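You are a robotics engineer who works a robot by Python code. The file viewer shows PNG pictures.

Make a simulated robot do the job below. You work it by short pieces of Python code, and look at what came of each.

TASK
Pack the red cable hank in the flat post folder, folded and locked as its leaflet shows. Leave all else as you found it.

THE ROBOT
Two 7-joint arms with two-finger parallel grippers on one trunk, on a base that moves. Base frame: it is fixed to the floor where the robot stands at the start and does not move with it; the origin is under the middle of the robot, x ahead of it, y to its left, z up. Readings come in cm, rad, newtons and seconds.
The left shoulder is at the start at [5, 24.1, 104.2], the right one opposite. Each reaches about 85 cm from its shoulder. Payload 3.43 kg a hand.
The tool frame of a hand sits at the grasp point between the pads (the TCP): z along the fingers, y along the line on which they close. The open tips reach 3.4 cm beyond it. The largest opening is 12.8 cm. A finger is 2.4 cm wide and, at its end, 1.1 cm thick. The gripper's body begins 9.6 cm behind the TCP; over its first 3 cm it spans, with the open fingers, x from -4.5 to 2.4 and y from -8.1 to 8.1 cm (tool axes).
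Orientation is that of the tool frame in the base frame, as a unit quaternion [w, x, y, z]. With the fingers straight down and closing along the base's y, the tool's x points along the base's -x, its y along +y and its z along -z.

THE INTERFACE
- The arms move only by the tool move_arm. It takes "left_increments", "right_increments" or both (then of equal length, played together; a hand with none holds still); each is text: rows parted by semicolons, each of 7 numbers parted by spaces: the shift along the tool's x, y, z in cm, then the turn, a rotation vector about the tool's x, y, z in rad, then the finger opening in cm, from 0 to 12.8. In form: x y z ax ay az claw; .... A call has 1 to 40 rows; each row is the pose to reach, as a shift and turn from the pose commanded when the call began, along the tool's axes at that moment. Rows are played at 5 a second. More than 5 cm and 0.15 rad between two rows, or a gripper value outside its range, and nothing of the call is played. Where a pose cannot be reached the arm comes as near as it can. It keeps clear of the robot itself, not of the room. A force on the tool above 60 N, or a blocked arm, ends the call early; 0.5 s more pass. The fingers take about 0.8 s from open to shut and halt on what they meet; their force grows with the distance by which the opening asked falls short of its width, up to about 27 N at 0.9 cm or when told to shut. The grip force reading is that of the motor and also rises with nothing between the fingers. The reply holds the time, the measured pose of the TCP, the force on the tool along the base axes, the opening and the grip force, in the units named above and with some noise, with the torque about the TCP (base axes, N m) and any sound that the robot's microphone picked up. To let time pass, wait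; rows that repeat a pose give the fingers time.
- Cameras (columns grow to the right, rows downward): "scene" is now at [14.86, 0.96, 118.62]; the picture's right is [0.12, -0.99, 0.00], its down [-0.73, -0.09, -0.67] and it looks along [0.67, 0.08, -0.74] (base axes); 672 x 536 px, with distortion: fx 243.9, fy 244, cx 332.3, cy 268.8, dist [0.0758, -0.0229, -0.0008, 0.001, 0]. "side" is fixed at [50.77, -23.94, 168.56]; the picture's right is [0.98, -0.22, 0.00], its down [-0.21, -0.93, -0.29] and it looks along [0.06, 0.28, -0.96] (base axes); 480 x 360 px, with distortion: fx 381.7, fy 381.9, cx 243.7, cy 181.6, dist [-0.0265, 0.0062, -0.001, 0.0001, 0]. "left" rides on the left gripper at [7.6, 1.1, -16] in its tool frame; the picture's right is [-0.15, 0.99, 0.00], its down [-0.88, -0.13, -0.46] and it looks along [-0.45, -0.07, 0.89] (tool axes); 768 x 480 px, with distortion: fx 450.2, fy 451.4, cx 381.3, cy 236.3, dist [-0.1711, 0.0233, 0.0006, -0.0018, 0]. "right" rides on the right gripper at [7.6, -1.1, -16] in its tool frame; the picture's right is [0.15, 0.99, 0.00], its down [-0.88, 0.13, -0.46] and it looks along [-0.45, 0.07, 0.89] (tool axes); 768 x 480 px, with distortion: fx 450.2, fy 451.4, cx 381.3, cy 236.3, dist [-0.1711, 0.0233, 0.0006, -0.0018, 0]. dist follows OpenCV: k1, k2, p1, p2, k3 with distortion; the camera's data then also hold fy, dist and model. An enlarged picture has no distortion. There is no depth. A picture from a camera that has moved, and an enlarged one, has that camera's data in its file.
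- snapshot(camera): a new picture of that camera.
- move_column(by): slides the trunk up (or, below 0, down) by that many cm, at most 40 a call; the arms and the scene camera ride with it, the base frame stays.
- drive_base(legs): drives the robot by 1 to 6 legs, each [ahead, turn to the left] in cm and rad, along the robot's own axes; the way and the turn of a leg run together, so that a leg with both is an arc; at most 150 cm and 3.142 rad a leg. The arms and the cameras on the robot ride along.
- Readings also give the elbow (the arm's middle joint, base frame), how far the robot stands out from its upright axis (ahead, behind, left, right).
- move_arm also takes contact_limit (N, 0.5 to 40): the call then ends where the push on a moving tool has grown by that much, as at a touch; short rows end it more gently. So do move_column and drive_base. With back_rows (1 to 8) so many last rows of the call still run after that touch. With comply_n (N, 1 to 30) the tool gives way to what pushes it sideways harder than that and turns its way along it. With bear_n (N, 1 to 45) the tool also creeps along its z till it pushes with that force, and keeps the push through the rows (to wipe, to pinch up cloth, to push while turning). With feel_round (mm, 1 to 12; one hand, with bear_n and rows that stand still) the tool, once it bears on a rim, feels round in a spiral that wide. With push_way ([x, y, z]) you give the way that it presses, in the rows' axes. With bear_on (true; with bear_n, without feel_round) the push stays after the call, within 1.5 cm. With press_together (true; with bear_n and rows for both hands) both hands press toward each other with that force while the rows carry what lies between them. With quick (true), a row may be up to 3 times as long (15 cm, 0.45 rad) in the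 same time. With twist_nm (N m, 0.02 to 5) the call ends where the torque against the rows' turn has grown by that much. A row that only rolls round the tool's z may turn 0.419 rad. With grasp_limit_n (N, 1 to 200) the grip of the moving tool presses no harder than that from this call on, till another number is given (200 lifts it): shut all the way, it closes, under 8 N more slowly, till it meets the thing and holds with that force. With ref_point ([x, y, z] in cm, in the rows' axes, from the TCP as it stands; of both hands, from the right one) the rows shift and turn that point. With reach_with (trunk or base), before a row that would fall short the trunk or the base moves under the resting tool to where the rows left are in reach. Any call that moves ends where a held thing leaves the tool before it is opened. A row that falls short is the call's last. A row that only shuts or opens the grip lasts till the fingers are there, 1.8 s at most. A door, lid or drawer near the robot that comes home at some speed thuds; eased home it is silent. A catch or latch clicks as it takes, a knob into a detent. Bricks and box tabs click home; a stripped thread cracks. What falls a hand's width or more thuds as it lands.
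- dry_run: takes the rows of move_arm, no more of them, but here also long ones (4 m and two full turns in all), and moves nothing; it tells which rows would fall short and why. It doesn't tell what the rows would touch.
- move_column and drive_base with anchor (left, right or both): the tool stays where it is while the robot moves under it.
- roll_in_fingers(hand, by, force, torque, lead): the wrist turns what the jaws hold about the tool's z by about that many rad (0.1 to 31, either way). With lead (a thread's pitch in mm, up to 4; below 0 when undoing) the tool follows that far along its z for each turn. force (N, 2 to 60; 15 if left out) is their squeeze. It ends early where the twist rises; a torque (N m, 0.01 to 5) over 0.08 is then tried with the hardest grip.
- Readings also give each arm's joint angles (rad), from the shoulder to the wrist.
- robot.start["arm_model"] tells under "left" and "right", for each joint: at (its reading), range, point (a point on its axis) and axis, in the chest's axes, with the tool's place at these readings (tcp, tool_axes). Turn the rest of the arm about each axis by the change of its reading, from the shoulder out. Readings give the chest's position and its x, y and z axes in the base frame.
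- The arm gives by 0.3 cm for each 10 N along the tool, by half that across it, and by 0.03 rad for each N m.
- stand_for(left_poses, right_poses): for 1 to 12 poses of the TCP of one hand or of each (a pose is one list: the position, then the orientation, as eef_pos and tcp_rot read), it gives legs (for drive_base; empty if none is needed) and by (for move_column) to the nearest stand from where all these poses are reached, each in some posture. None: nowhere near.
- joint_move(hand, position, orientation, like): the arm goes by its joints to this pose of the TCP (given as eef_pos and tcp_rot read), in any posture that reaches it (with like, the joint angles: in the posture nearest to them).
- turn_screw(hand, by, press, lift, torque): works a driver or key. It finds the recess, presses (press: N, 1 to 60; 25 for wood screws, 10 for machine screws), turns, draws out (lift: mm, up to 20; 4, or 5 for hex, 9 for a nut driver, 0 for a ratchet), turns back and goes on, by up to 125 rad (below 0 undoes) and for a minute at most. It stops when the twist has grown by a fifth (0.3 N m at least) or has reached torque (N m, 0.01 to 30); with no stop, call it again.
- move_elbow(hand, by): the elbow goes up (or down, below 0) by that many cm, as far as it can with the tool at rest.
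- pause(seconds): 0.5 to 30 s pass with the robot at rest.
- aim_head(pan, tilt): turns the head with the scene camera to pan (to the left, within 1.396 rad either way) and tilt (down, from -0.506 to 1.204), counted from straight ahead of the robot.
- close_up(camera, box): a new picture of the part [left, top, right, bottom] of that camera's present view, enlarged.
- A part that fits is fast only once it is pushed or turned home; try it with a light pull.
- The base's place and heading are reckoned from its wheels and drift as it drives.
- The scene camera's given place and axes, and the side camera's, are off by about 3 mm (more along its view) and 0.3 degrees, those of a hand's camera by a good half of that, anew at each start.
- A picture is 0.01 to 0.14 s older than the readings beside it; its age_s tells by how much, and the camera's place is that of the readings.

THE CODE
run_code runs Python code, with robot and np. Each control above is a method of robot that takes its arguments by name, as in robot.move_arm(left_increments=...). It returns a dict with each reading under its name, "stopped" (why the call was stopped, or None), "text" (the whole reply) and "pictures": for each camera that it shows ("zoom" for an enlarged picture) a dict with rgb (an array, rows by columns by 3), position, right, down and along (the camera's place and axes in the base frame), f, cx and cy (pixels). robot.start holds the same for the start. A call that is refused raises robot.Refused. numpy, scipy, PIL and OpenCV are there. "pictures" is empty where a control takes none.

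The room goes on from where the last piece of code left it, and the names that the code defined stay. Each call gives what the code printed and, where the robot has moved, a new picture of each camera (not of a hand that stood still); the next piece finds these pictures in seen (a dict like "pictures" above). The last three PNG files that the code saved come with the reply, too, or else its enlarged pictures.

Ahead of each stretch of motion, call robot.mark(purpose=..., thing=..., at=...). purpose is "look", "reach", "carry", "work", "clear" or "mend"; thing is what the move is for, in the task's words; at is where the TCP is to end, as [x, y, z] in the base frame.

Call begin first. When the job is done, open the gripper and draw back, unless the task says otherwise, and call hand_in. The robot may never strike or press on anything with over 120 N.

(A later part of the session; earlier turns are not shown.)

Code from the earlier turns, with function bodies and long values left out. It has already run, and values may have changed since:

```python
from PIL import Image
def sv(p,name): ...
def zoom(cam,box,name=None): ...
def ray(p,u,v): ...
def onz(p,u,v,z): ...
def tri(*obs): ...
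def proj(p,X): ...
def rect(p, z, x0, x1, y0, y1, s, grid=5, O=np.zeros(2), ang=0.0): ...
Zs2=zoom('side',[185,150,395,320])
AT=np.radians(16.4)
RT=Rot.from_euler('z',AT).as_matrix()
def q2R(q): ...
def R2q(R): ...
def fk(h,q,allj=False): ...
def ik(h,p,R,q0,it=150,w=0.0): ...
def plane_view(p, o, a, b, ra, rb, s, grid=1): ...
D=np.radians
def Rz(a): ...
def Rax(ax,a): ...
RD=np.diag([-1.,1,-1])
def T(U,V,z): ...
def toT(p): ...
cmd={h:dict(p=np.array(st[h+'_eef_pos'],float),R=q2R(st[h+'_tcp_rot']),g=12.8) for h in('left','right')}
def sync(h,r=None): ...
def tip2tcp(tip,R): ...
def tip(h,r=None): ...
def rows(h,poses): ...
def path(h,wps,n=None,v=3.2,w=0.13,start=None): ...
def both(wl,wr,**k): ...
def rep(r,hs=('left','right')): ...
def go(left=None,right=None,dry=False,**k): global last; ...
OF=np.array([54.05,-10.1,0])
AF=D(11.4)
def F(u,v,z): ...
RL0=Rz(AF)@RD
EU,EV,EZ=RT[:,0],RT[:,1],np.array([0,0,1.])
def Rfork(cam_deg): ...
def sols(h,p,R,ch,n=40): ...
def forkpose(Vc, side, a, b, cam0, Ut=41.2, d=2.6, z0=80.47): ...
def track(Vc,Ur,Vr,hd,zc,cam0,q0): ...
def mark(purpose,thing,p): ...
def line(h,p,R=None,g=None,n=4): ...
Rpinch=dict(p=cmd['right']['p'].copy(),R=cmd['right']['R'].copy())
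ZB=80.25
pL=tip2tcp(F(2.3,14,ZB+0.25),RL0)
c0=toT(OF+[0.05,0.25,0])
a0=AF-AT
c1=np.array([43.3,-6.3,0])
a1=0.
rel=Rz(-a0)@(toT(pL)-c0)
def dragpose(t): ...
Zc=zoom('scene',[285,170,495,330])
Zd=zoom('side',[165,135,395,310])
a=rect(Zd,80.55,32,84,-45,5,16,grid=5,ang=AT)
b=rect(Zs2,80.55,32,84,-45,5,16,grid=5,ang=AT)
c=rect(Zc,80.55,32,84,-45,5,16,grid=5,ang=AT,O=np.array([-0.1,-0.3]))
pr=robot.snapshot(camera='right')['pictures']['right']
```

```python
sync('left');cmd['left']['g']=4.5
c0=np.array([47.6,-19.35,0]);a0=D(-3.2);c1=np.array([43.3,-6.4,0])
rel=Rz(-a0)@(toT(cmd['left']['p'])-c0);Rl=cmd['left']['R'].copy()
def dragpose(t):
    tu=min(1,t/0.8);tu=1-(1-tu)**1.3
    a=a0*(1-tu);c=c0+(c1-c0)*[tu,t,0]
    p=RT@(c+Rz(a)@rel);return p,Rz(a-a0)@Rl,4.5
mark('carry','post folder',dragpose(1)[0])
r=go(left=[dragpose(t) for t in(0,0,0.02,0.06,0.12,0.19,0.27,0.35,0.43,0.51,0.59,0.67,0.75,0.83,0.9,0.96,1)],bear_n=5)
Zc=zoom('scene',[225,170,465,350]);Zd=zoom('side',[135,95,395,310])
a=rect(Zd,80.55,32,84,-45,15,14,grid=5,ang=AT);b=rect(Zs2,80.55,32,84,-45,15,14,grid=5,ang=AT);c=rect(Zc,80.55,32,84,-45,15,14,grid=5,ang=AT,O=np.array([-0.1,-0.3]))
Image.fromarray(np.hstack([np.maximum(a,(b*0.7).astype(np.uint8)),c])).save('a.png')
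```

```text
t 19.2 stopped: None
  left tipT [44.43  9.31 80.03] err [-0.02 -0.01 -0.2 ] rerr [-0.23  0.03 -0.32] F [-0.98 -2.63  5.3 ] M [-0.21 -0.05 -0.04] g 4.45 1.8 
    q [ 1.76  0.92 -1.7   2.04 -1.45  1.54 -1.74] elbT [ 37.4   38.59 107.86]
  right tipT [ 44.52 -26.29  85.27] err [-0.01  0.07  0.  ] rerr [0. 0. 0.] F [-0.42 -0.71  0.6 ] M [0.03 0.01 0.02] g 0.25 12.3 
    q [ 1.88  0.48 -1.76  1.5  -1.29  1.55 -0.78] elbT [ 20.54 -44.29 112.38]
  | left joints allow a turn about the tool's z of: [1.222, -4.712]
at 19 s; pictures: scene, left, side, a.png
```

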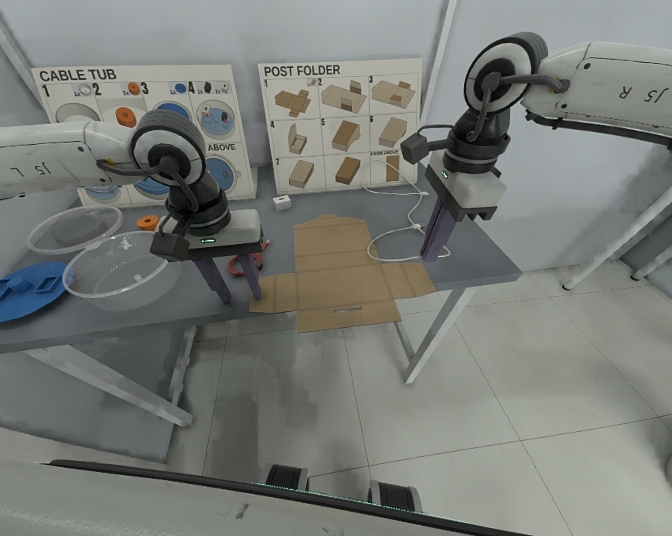

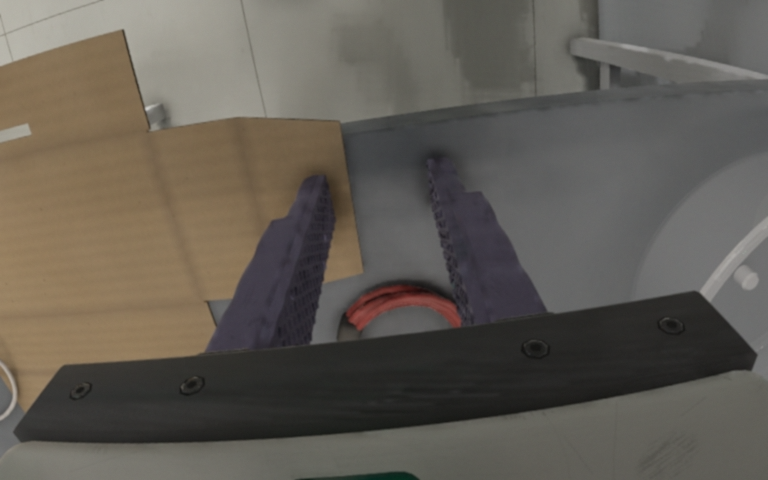

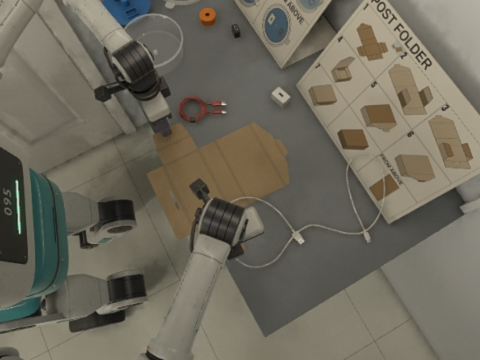

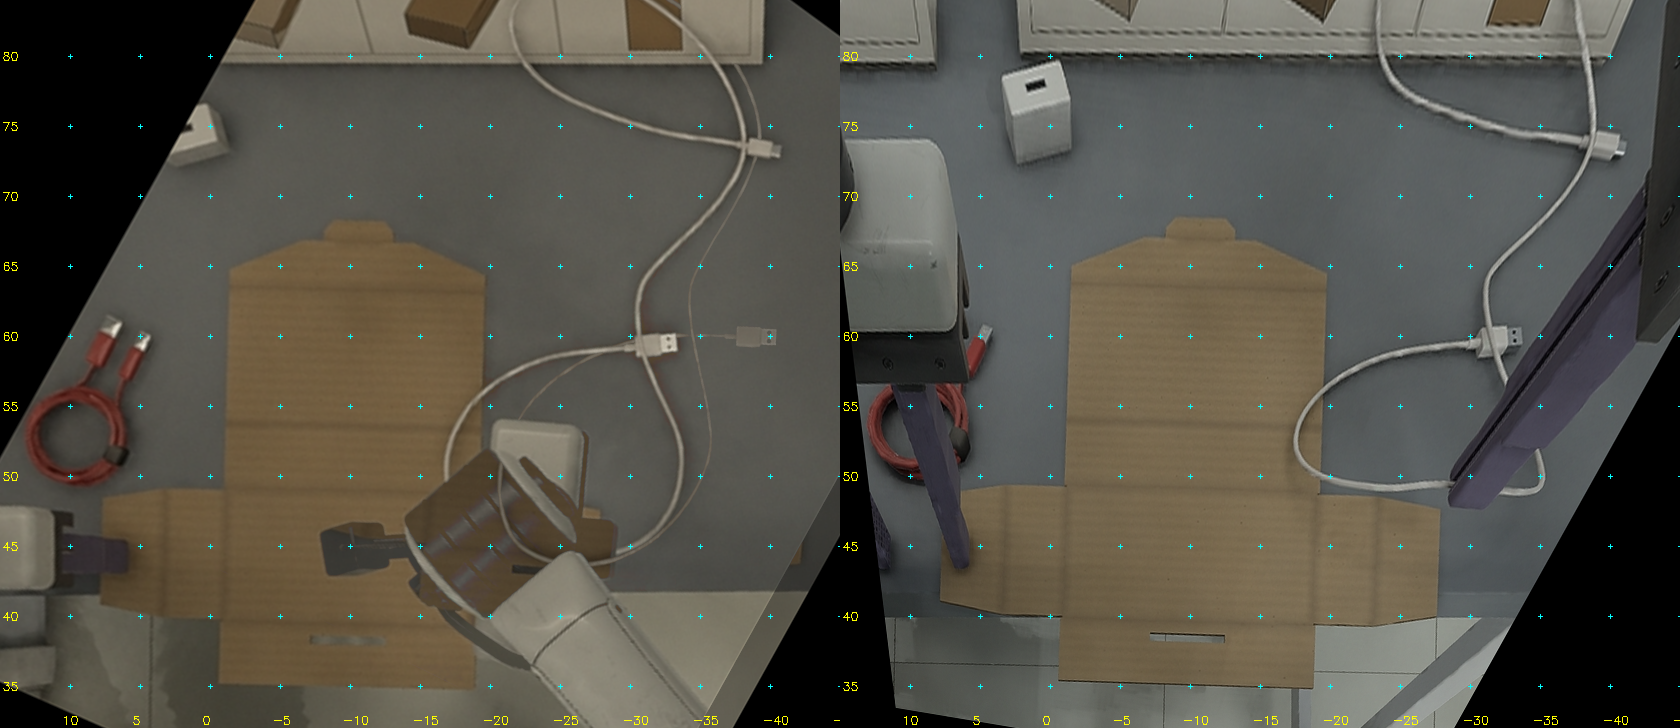

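```python
sync('left')
HA=D(-22.9);hc=np.array([52.85,9.25]);gp=hc+2.87*np.array([np.cos(HA+np.pi/2),np.sin(HA+np.pi/2)])
RH=Rz(AT+HA)@RD;Rm=Rz(AT+HA*0.2)@RD
mark('reach','red cable hank',tip2tcp(T(*gp,80.2),RH))
w=[(tip2tcp(T(45.2,9.5,82.8),Rm),Rm,4.2),(tip2tcp(T(50,10.8,84.3),RH),Rz(AT+HA*0.7)@RD,3.2),(tip2tcp(T(*gp,82.7),RH),RH,3.0),(tip2tcp(T(*gp,80.25),RH),RH,3.0)]
r=go(left=path('left',w,n=11))
```

```text
t 21.9 stopped: None
  left tipT [54.03 11.99 80.21] err [ 0.08  0.08 -0.04] rerr [ 0.22  0.29 -0.04] F [ 0.14 -0.25  0.5 ] M [-0.02 -0.02  0.  ] g 2.96 0.1 
    q [ 1.73  0.88 -1.69  1.68 -1.47  1.57 -2.46] elbT [ 38.13  37.42 107.26]
  right tipT [ 44.55 -26.28  85.27] err [0.01 0.08 0.  ] rerr [0. 0. 0.] F [-0.34  0.62  0.8 ] M [-0.02 -0.   -0.02] g 0.25 12.1 
    q [ 1.88  0.48 -1.76  1.5  -1.29  1.55 -0.78] elbT [ 20.54 -44.29 112.38]
  | left joints allow a turn about the tool's z of: [0.524, -5.411]
at 22 s; pictures: scene, left, side
```

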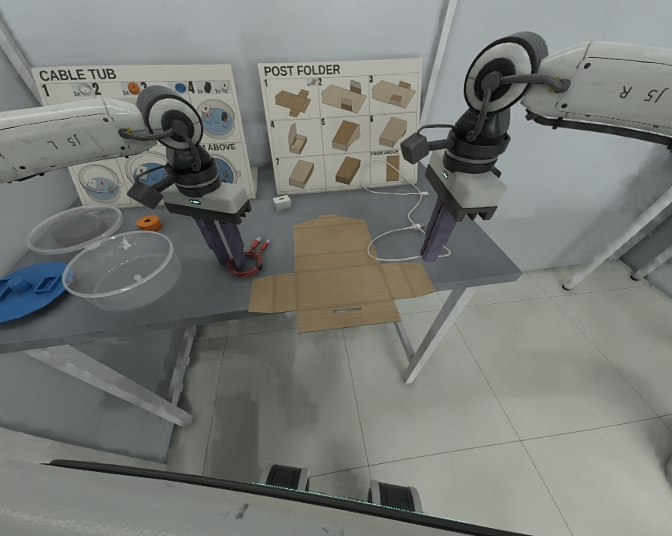

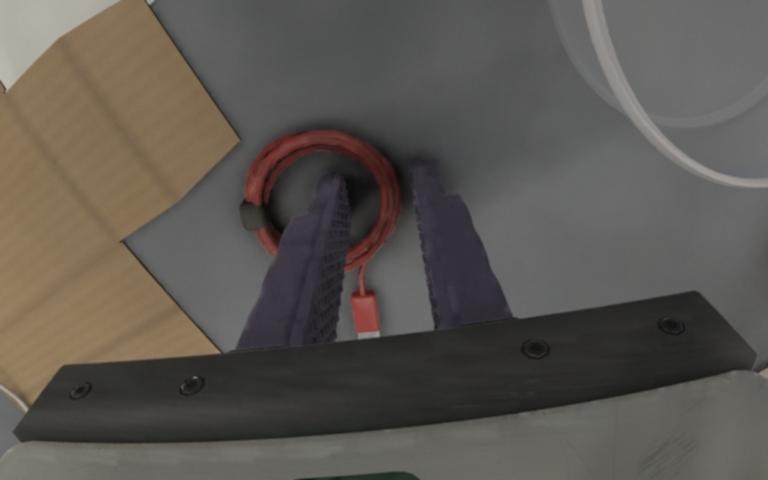

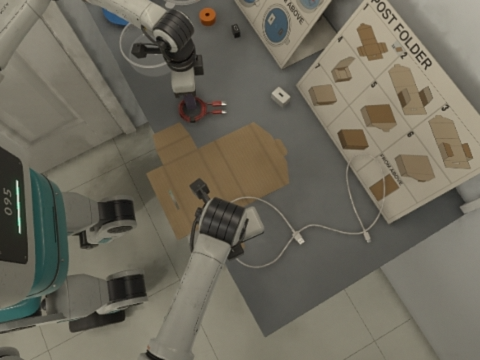

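```python
pg=tip2tcp(T(*(gp-[0.05,0.1]),80.1),RH)
r=go(left=[(pg,RH,2.6),(pg,RH,0),(pg,RH,0)])
RB=Rz(AT+D(90-1.4))@RD
def Ryaw(d): return Rz(AT+D(d))@RD
Rl2=Rax(Rz(AF)[:,0],D(24))@Rpinch['R'];tipR=cmd['right']['p']+3.4*cmd['right']['R'][:,2]
wl=[(tip2tcp(T(53.3,11,83.2),RH),Ryaw(-18),0),(tip2tcp(T(47,0,85),RH),Ryaw(38),0),(tip2tcp(T(42.2,-11.5,83),RB),Ryaw(84),0),(tip2tcp(T(41.8,-12.3,81.0),RB),RB,0)]
PL=path('left',wl);PR=path('right',[(tip2tcp(tipR-1.0*EV,Rl2),Rl2,0)],n=8);PR+=[PR[-1]]*(len(PL)-len(PR))
rr=go(left=PL,right=PR,dry=True)
if 'every row' in rr['text'] and r['left_gripper_width']>0.5:
    mark('carry','red cable hank',tip2tcp(T(41.8,-12.3,80.25),RB))
    r=go(left=PL,right=PR)
```

```text
t 23.0 stopped: None
  left tipT [53.94 11.92 80.09] err [ 0.04  0.12 -0.01] rerr [ 0.22  0.29 -0.04] F [-0.91 -0.25 -0.7 ] M [-0.03 -0.01  0.01] g 1.26 27.7 
    q [ 1.73  0.87 -1.69  1.68 -1.47  1.57 -2.46] elbT [ 38.41  37.41 107.4 ]
  right tipT [ 44.55 -26.27  85.26] err [ 0.01  0.09 -0.01] rerr [0. 0. 0.] F [ 0.33 -0.3  -0.1 ] M [-0.02 -0.02 -0.03] g 0.25 12.0 
    q [ 1.88  0.48 -1.76  1.5  -1.29  1.55 -0.78] elbT [ 20.54 -44.29 112.38]
  | left joints allow a turn about the tool's z of: [0.524, -5.411]
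every row is in reach
t 27.0 stopped: None
  left tipT [ 41.78 -12.19  80.8 ] err [-0.03  0.07 -0.2 ] rerr [ 0.71 -0.19 -0.05] F [0.05 0.51 1.7 ] M [ 0.16 -0.03 -0.05] g 1.26 27.3 
    q [ 1.82  0.2  -1.75  1.58 -1.33  1.45  0.03] elbT [ 41.3   17.54 111.22]
  right tipT [ 44.4  -27.23  85.26] err [-0.14  0.15 -0.  ] rerr [-0.32 -0.11  0.  ] F [0.44 0.08 0.1 ] M [-0.05  0.    0.02] g 0.25 11.8 
    q [ 1.72  0.72 -1.62  1.47 -1.1   1.42 -1.04] elbT [ 15.96 -49.41 107.8 ]
  | left joints allow a turn about the tool's z of: [2.967, -3.491]
  | right joints allow a turn about the tool's z of: [4.363, -1.92]
at 27 s; pictures: scene, right, left, side
```

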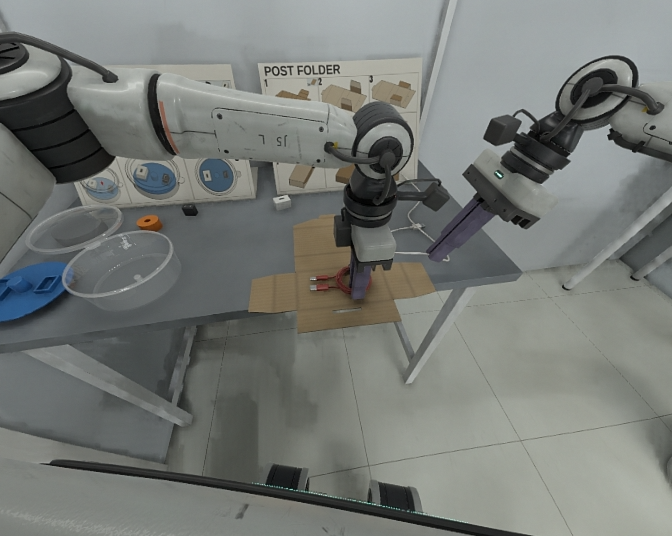

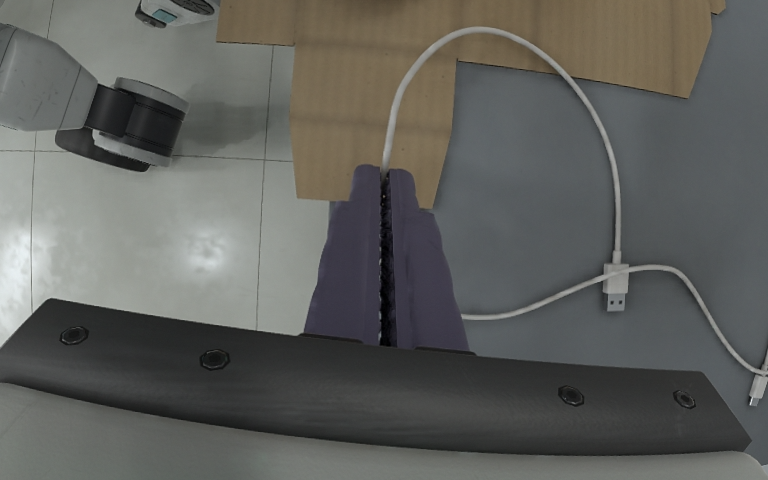

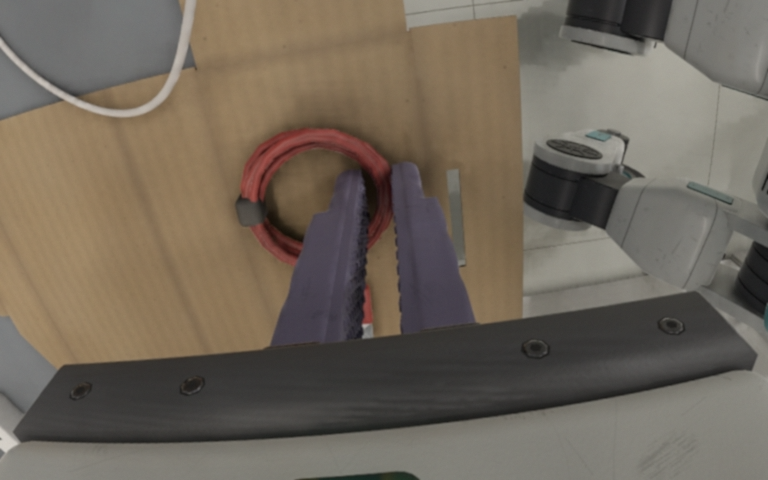

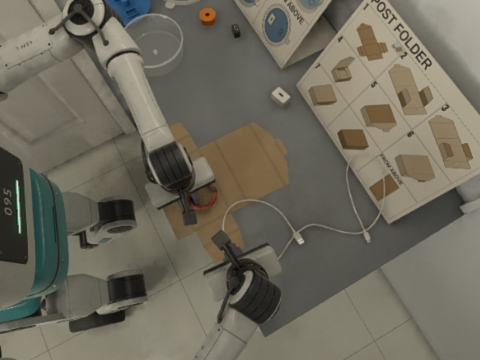

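```python
P=line('left',tip2tcp(T(41.8,-12.3,80.35),RB),n=3);r=go(left=P+[P[-1]]*3)
zoom('scene',[290,250,410,340],'a.png');
Image.fromarray(rect(r['pictures']['left'] if 'left' in r['pictures'] else robot.snapshot(camera='left')['pictures']['left'],80.25,33,56,-25,0,36,grid=1,ang=AT)).save('b.png')
```

```text
t 28.3 stopped: None
  left tipT [ 41.78 -12.28  80.57] err [-0.03 -0.    0.22] rerr [ 0.46 -0.24 -0.14] F [0.15 1.21 7.9 ] M [0.17 0.01 0.  ] g 1.25 27.2 
    q [ 1.81  0.2  -1.76  1.58 -1.34  1.44  0.03] elbT [ 41.31  17.55 110.92]
  right tipT [ 44.37 -27.22  85.25] err [-0.17  0.16 -0.01] rerr [-0.32 -0.11  0.  ] F [-0.45 -0.81 -0.1 ] M [ 0.02  0.03 -0.01] g 0.25 11.9 
    q [ 1.72  0.72 -1.62  1.47 -1.1   1.42 -1.04] elbT [ 15.96 -49.41 107.8 ]
  | left joints allow a turn about the tool's z of: [2.967, -3.491]
at 28 s; pictures: scene, side, a.png, b.png
```

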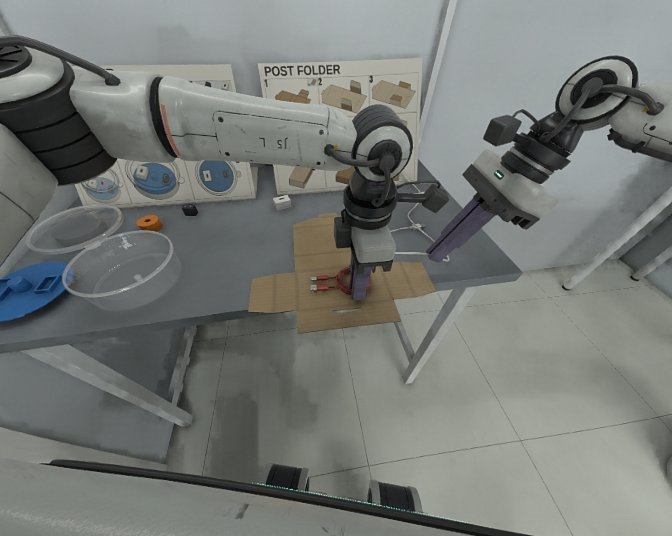

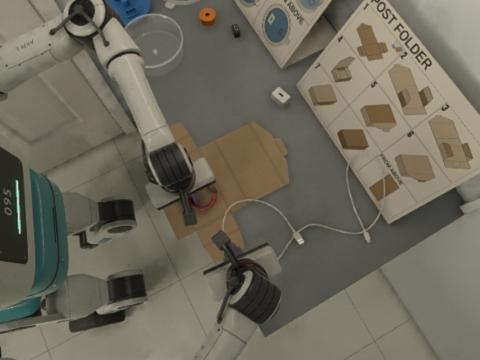

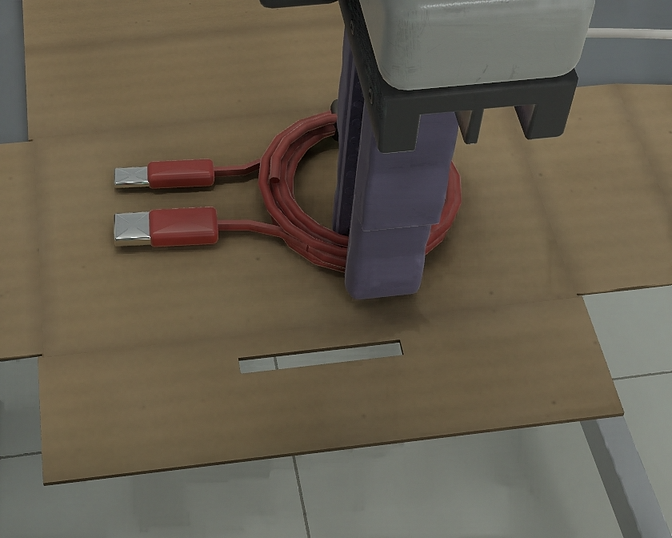

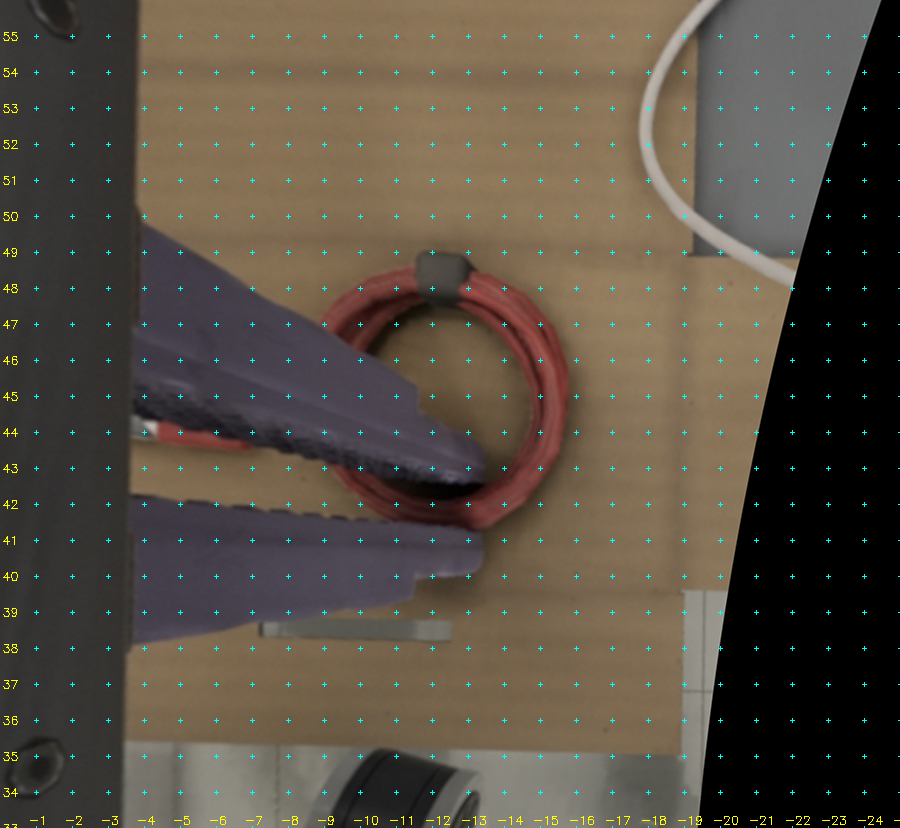

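```python
def top(name='a.png',U=(32,72),V=(-42,22),s=14):
    Zc=zoom('scene',[195,190,485,370]);Zd=zoom('side',[125,85,385,300])
    a=rect(Zd,80.55,*U,*V,s,grid=5,ang=AT);c=rect(Zc,80.55,*U,*V,s,grid=5,ang=AT,O=np.array([-0.1,-0.3]))
    Image.fromarray(np.hstack([a,c])).save(name)
mark('carry','post folder',tip2tcp(T(40.8,-1.5,80.5),RB))
P=[(tip2tcp(T(41.8-0.1*d,-12.3+d,80.5),RB),RB,0) for d in(0.2,0.9,1.8,2.5)]
r=go(left=P);top()
```

```text
t 29.5 stopped: None
  left tipT [41.75 -9.84 80.49] err [ 0.19 -0.05 -0.01] rerr [ 0.2  -0.28 -0.21] F [ 0.45 -0.24  1.7 ] M [-0.02  0.05  0.03] g 1.25 26.5 
    q [ 1.82  0.29 -1.76  1.68 -1.35  1.44  0.04] elbT [ 41.65  19.93 111.25]
  right tipT [ 44.38 -27.24  85.26] err [-0.17  0.13 -0.  ] rerr [-0.32 -0.11  0.  ] F [ 0.82 -0.03  0.  ] M [ 0.01 -0.01  0.  ] g 0.25 11.8 
    q [ 1.72  0.72 -1.62  1.47 -1.1   1.42 -1.04] elbT [ 15.77 -49.8  107.8 ]
  | left joints allow a turn about the tool's z of: [2.967, -3.491]
at 30 s; pictures: scene, left, side, a.png
```

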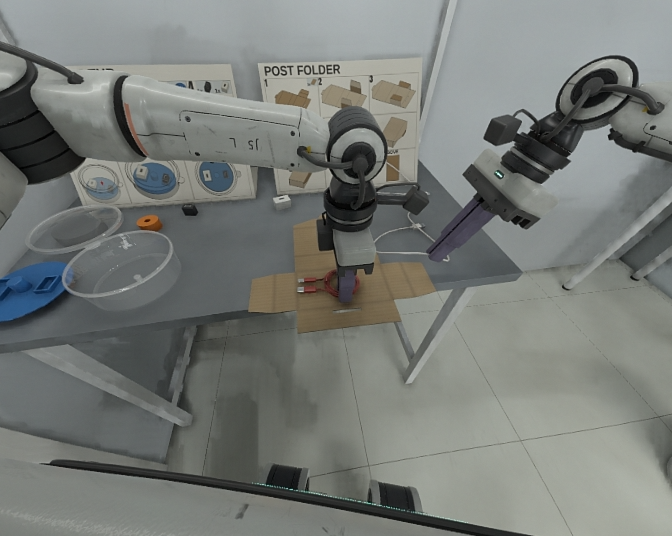

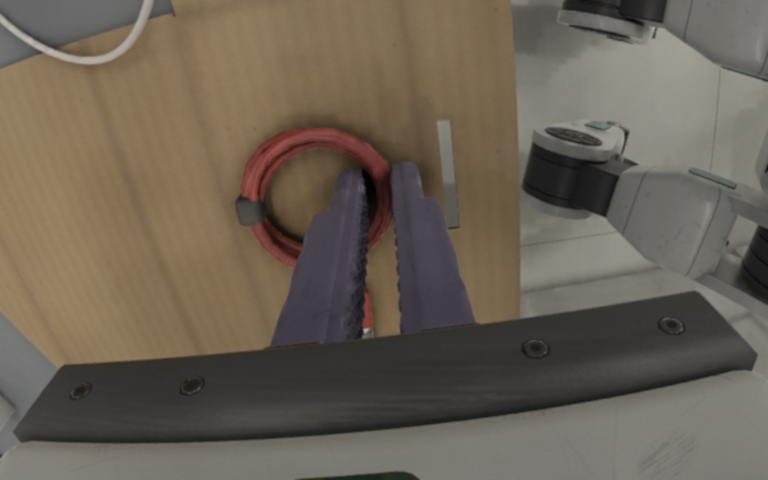

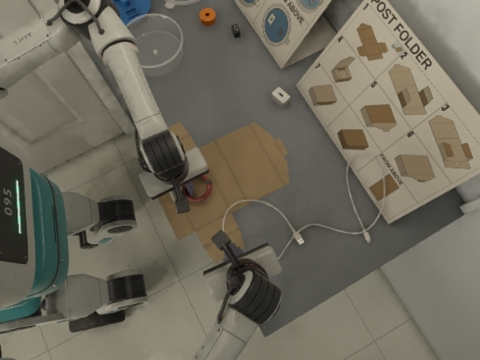

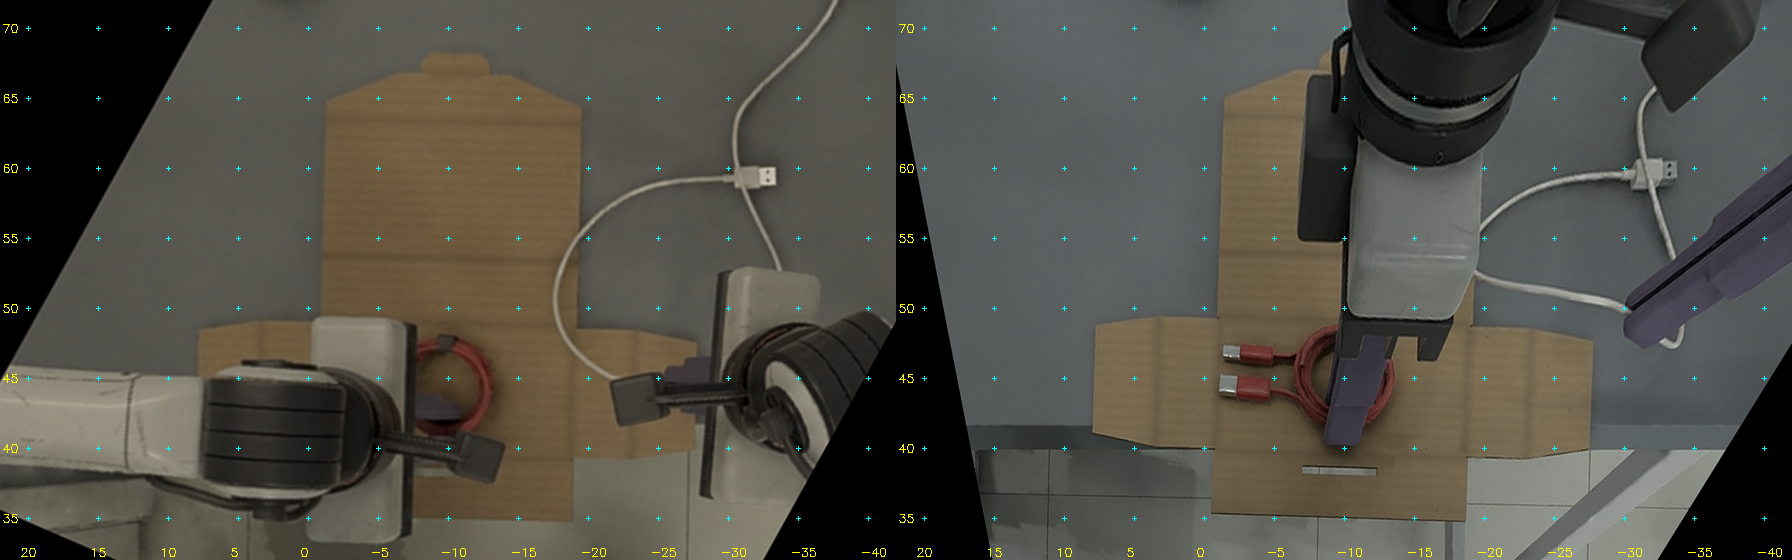

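```python
P=[(tip2tcp(T(41.85,-9.85,z),RB),RB,1.9) for z in(80.5,80.5,80.5,80.2)]
r=go(left=P)
P=[(tip2tcp(T(41.85-0.1*d,-9.85+d,80.2),RB),RB,1.9) for d in(0,0,0,0.3,1.1,2.1,3.1,4,4.5)]
r=go(left=P,bear_n=4);sync('left');top()
```

```text
t 30.6 stopped: None
  left tipT [41.9  -9.7  80.19] err [ 0.06  0.12 -0.01] rerr [0.44 0.18 0.11] F [-0.03 -0.1   2.3 ] M [ 0.03 -0.05  0.03] g 1.86 0.0 
    q [ 1.81  0.28 -1.76  1.67 -1.35  1.44  0.04] elbT [ 41.87  19.74 110.8 ]
  right tipT [ 44.38 -27.24  85.28] err [-0.17  0.13  0.02] rerr [-0.32 -0.11  0.  ] F [-0.04  0.22  0.4 ] M [-0.01  0.01  0.04] g 0.25 12.5 
    q [ 1.72  0.72 -1.62  1.47 -1.1   1.42 -1.04] elbT [ 15.77 -49.8  107.8 ]
  | left joints allow a turn about the tool's z of: [2.967, -3.491]
t 32.8 stopped: None
  left tipT [41.47 -5.22 80.24] err [0.08 0.12 0.04] rerr [0.19 0.14 0.21] F [ 0.59 -1.53  3.5 ] M [-0.1  -0.02 -0.01] g 1.87 0.1 
    q [ 1.83  0.43 -1.77  1.83 -1.36  1.43  0.05] elbT [ 41.58  24.65 111.27]
  right tipT [ 44.37 -27.25  85.25] err [-0.17  0.12 -0.01] rerr [-0.32 -0.11  0.  ] F [ 0.73 -0.01  0.1 ] M [-0.03 -0.01  0.04] g 0.25 11.9 
    q [ 1.72  0.72 -1.62  1.47 -1.1   1.42 -1.04] elbT [ 15.77 -49.8  107.8 ]
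  | left joints allow a turn about the tool's z of: [2.967, -3.316]
at 33 s; pictures: scene, left, side, a.png
```

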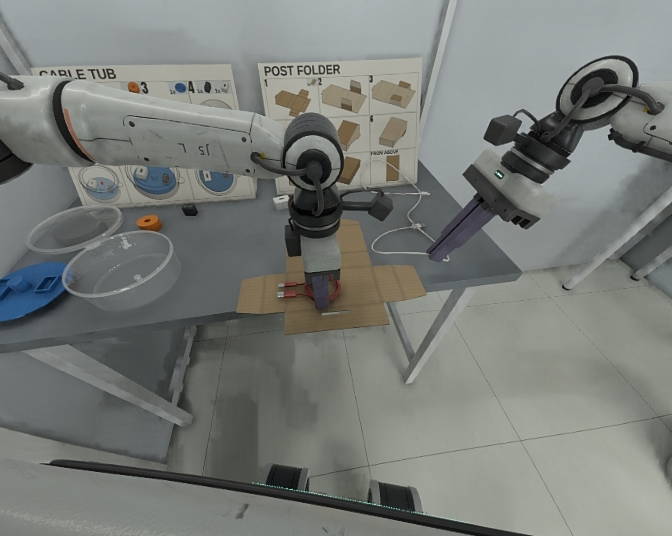

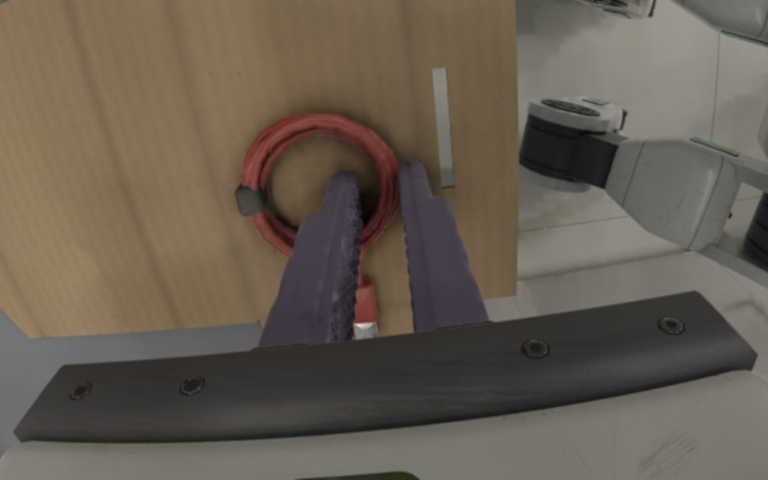

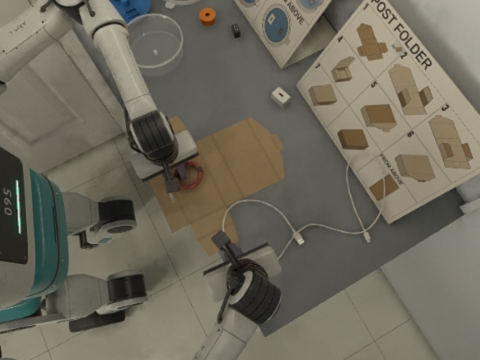

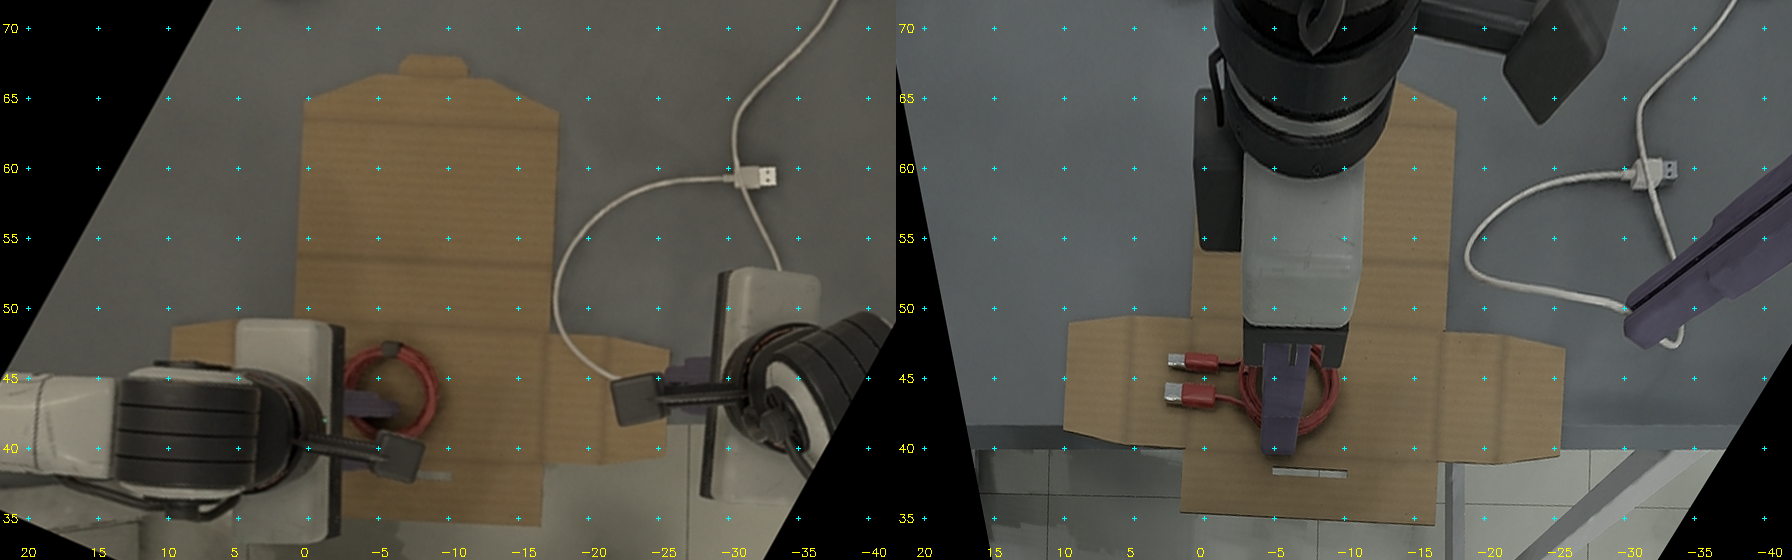

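```python
mark('mend','red cable hank',tip2tcp(T(41.3,-2.3,84.5),RB))
P=[(tip2tcp(T(41.4,-5.4,80.45),RB),RB,1.9),(tip2tcp(T(41.35,-5.95,80.45),RB),RB,1.9),(tip2tcp(T(41.35,-5.95,80.38),RB),RB,0),(tip2tcp(T(41.35,-5.95,80.38),RB),RB,0)]
r=go(left=P,grasp_limit_n=12)
RB0=Ryaw(90)
r=go(left=path('left',[(tip2tcp(T(41.3,-5.3,82.5),RB),RB,0),(tip2tcp(T(41.3,-2.0,84.5),RB0),RB0,0)],n=5))
pr=Rpinch['p']+0.3*EU-1.2*EV+[0,0,0.12]
mark('carry','white cable back to its place',pr)
P=path('right',[(pr+[0,0,1.8],Rpinch['R'],0),(pr,Rpinch['R'],0)],n=8)
r=go(right=P+[(pr,Rpinch['R'],2.0),(pr,Rpinch['R'],2.0)])
mark('clear','white cable',pr+[0,0,4])
r=go(right=path('right',[(pr+[0,0,4]+1.0*EU,Rpinch['R'],2.6)],n=4))
def cab(name='a.png'):
    Zc=zoom('scene',[300,150,500,310]);Zd=zoom('side',[185,150,395,320])
    a=rect(Zd,80.55,38,84,-46,-12,22,grid=2,ang=AT);b=rect(Zs2,80.55,38,84,-46,-12,22,grid=0,ang=AT);c=rect(Zc,80.7,38,84,-46,-12,22,grid=2,ang=AT,O=np.array([-0.1,-0.3]))
    m=b.min(2)>120;a[m]=a[m]*0.5+np.array([127,0,0]);c[m]=c[m]*0.5+np.array([127,0,0])
    Image.fromarray(np.hstack([a,c])).save(name)
cab()
```

```text
t 34.7 stopped: None
  left tipT [41.26 -6.03 80.29] err [-0.09 -0.11 -0.09] rerr [ 0.41  0.02 -0.05] F [0.95 0.76 0.  ] M [ 0.02 -0.01 -0.01] g 1.31 10.9 
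    q [ 1.83  0.4  -1.77  1.81 -1.36  1.43  0.06] elbT [ 41.79  23.75 111.11]
  right tipT [ 44.39 -27.25  85.25] err [-0.16  0.13 -0.01] rerr [-0.32 -0.11  0.  ] F [ 0.73 -0.01  0.5 ] M [0.02 0.02 0.01] g 0.25 11.9 
    q [ 1.72  0.72 -1.62  1.47 -1.1   1.42 -1.04] elbT [ 15.77 -49.8  107.8 ]
  | left joints allow a turn about the tool's z of: [2.967, -3.491]
t 36.2 stopped: None
  left tipT [41.2  -1.99 84.39] err [-0.09  0.   -0.11] rerr [ 0.11  0.23 -0.14] F [ 0.84 -0.35 -0.5 ] M [-0.    0.02 -0.01] g 1.3 10.5 
    q [ 1.9   0.54 -1.71  1.9  -1.29  1.51  0.04] elbT [ 40.83  28.29 112.92]
  right tipT [ 44.39 -27.25  85.25] err [-0.16  0.13 -0.01] rerr [-0.32 -0.11  0.  ] F [ 0.68 -0.51 -0.5 ] M [0.   0.04 0.  ] g 0.25 11.8 
    q [ 1.72  0.72 -1.62  1.47 -1.1   1.42 -1.04] elbT [ 15.77 -49.8  107.8 ]
  | left joints allow a turn about the tool's z of: [2.967, -3.491]
t 38.7 stopped: None
  left tipT [41.22 -2.02 84.36] err [-0.07 -0.03 -0.14] rerr [ 0.21  0.3  -0.14] F [ 0.77 -0.23 -1.2 ] M [-0.04  0.    0.  ] g 1.3 10.4 
    q [ 1.9   0.54 -1.72  1.9  -1.29  1.51  0.04] elbT [ 40.87  27.94 112.8 ]
  right tipT [ 43.89 -27.11  80.22] err [-0.18  0.08 -0.13] rerr [ 0.   -0.    0.32] F [1.07 0.1  0.  ] M [-0.02  0.03  0.02] g 2.08 0.1 
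    q [ 1.8   0.52 -1.8   1.56 -1.36  1.46 -0.77] elbT [ 20.29 -45.22 110.21]
  | right joints allow a turn about the tool's z of: [3.84, -2.269]
t 40.0 stopped: None
  left tipT [41.22 -2.02 84.36] err [-0.07 -0.03 -0.14] rerr [ 0.21  0.3  -0.14] F [ 0.21  0.36 -0.2 ] M [-0.01  0.02  0.01] g 1.3 11.2 
    q [ 1.9   0.54 -1.72  1.9  -1.29  1.51  0.04] elbT [ 40.87  27.94 112.8 ]
  right tipT [ 45.03 -27.12  84.24] err [-0.04  0.07 -0.11] rerr [ 0.   -0.    0.16] F [-1.3  -0.87  0.2 ] M [-0.02 -0.02  0.03] g 2.45 0.2 
    q [ 1.85  0.49 -1.76  1.48 -1.32  1.54 -0.81] elbT [ 20.64 -44.47 111.94]
  | right joints allow a turn about the tool's z of: [4.014, -2.094]
at 40 s; pictures: scene, right, left, side, a.png
```

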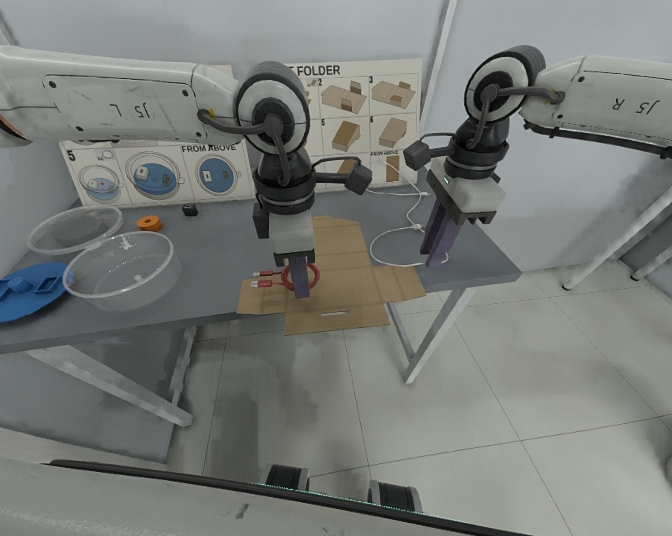

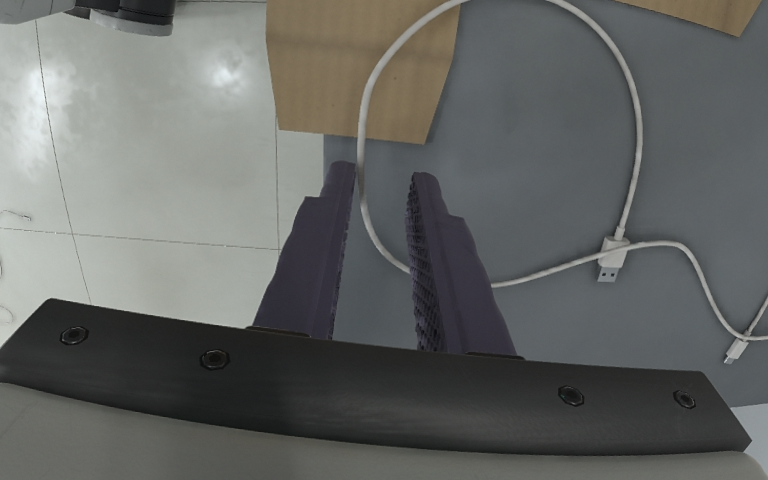

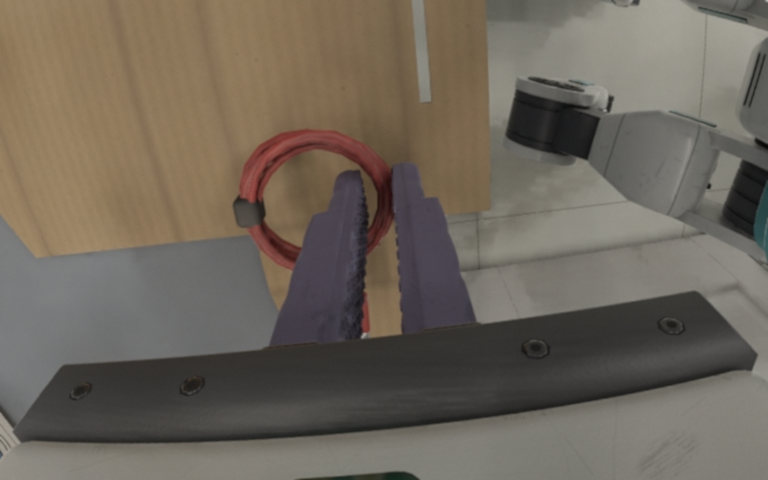

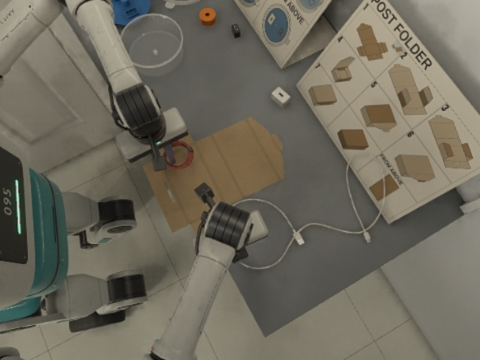

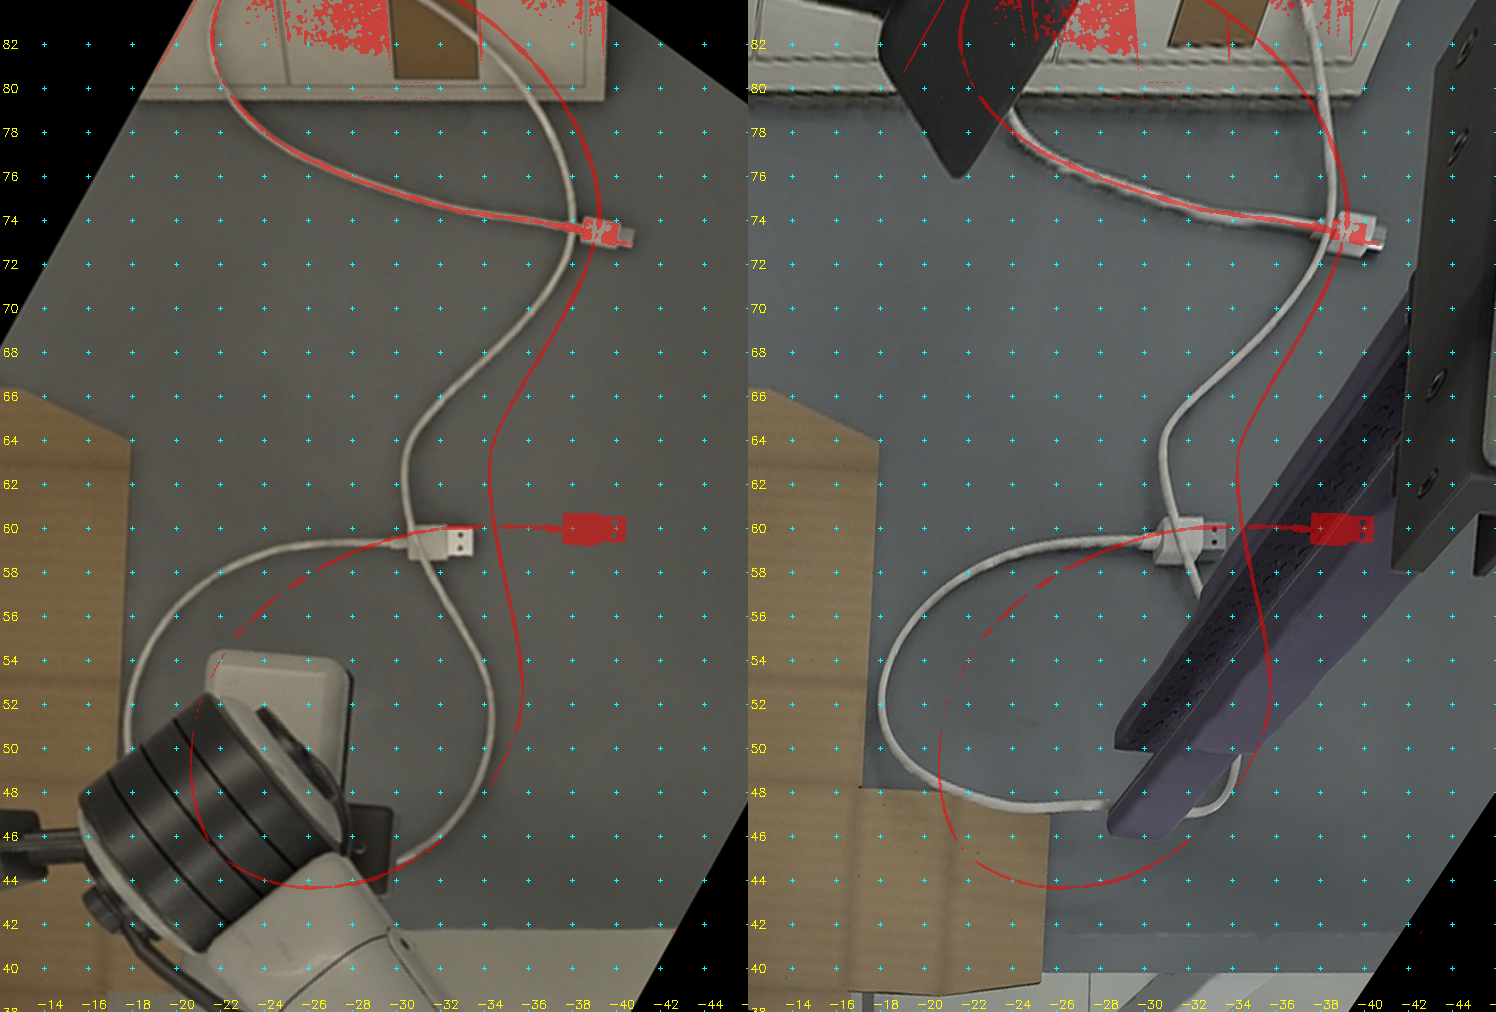

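```python
zoom('scene',[365,205,465,290],'a.png');zoom('right',[290,80,500,300],'b.png');
```

```text
at 40 s; pictures: a.png, b.png
```

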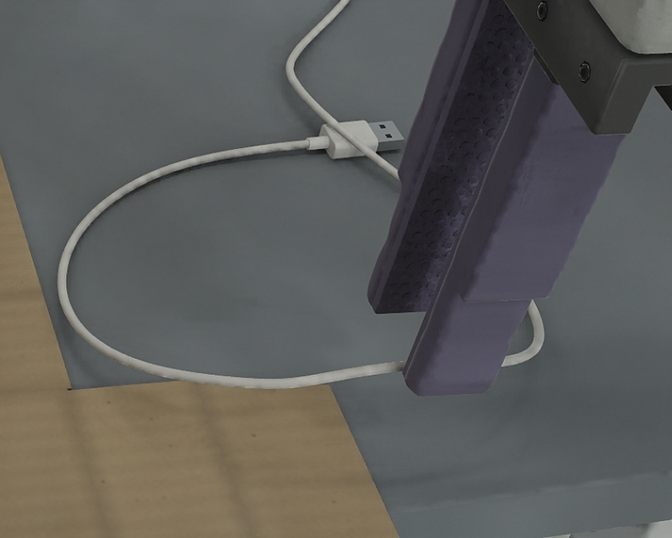

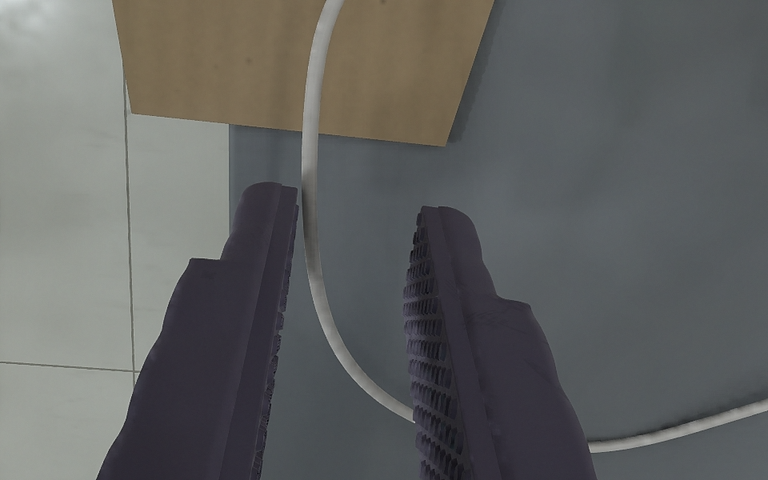

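```python
Rp=Rpinch['R'];RP2=Ryaw(-90+4)
mark('mend','white cable back to its place',tip2tcp(T(59.35,-26.5,80.15),RP2))
P=[(tip2tcp(T(U,V,z),Rp),Rp,g) for U,V,z,g in[(45.05,-27.4,83.4,2.6),(45.05,-27.8,82,2.6),(45.05,-28,80.9,2.6),(44.9,-28,80.6,3.6),(44.6,-28,80.6,5),(44.4,-28,80.8,5),(44.3,-28,81.6,5),(44.3,-28,83.2,5),(44.6,-28,84.5,5)]]
r=go(right=P);cab()
```

```text
t 42.2 stopped: None
  left tipT [41.23 -2.03 84.36] err [-0.06 -0.04 -0.14] rerr [ 0.21  0.3  -0.14] F [ 1.25 -0.37 -1.  ] M [ 0.    0.01 -0.01] g 1.3 10.6 
    q [ 1.9   0.54 -1.72  1.9  -1.29  1.51  0.04] elbT [ 40.87  27.94 112.8 ]
  right tipT [ 44.54 -27.76  84.4 ] err [-0.08  0.24 -0.1 ] rerr [ 0.   -0.41 -0.  ] F [0.63 0.02 1.  ] M [ 0.03  0.01 -0.02] g 5.07 0.0 
    q [ 1.87  0.52 -1.77  1.51 -1.31  1.53 -0.81] elbT [ 20.16 -44.92 111.87]
  | right joints allow a turn about the tool's z of: [4.014, -2.094]
at 42 s; pictures: scene, right, side, a.png
```

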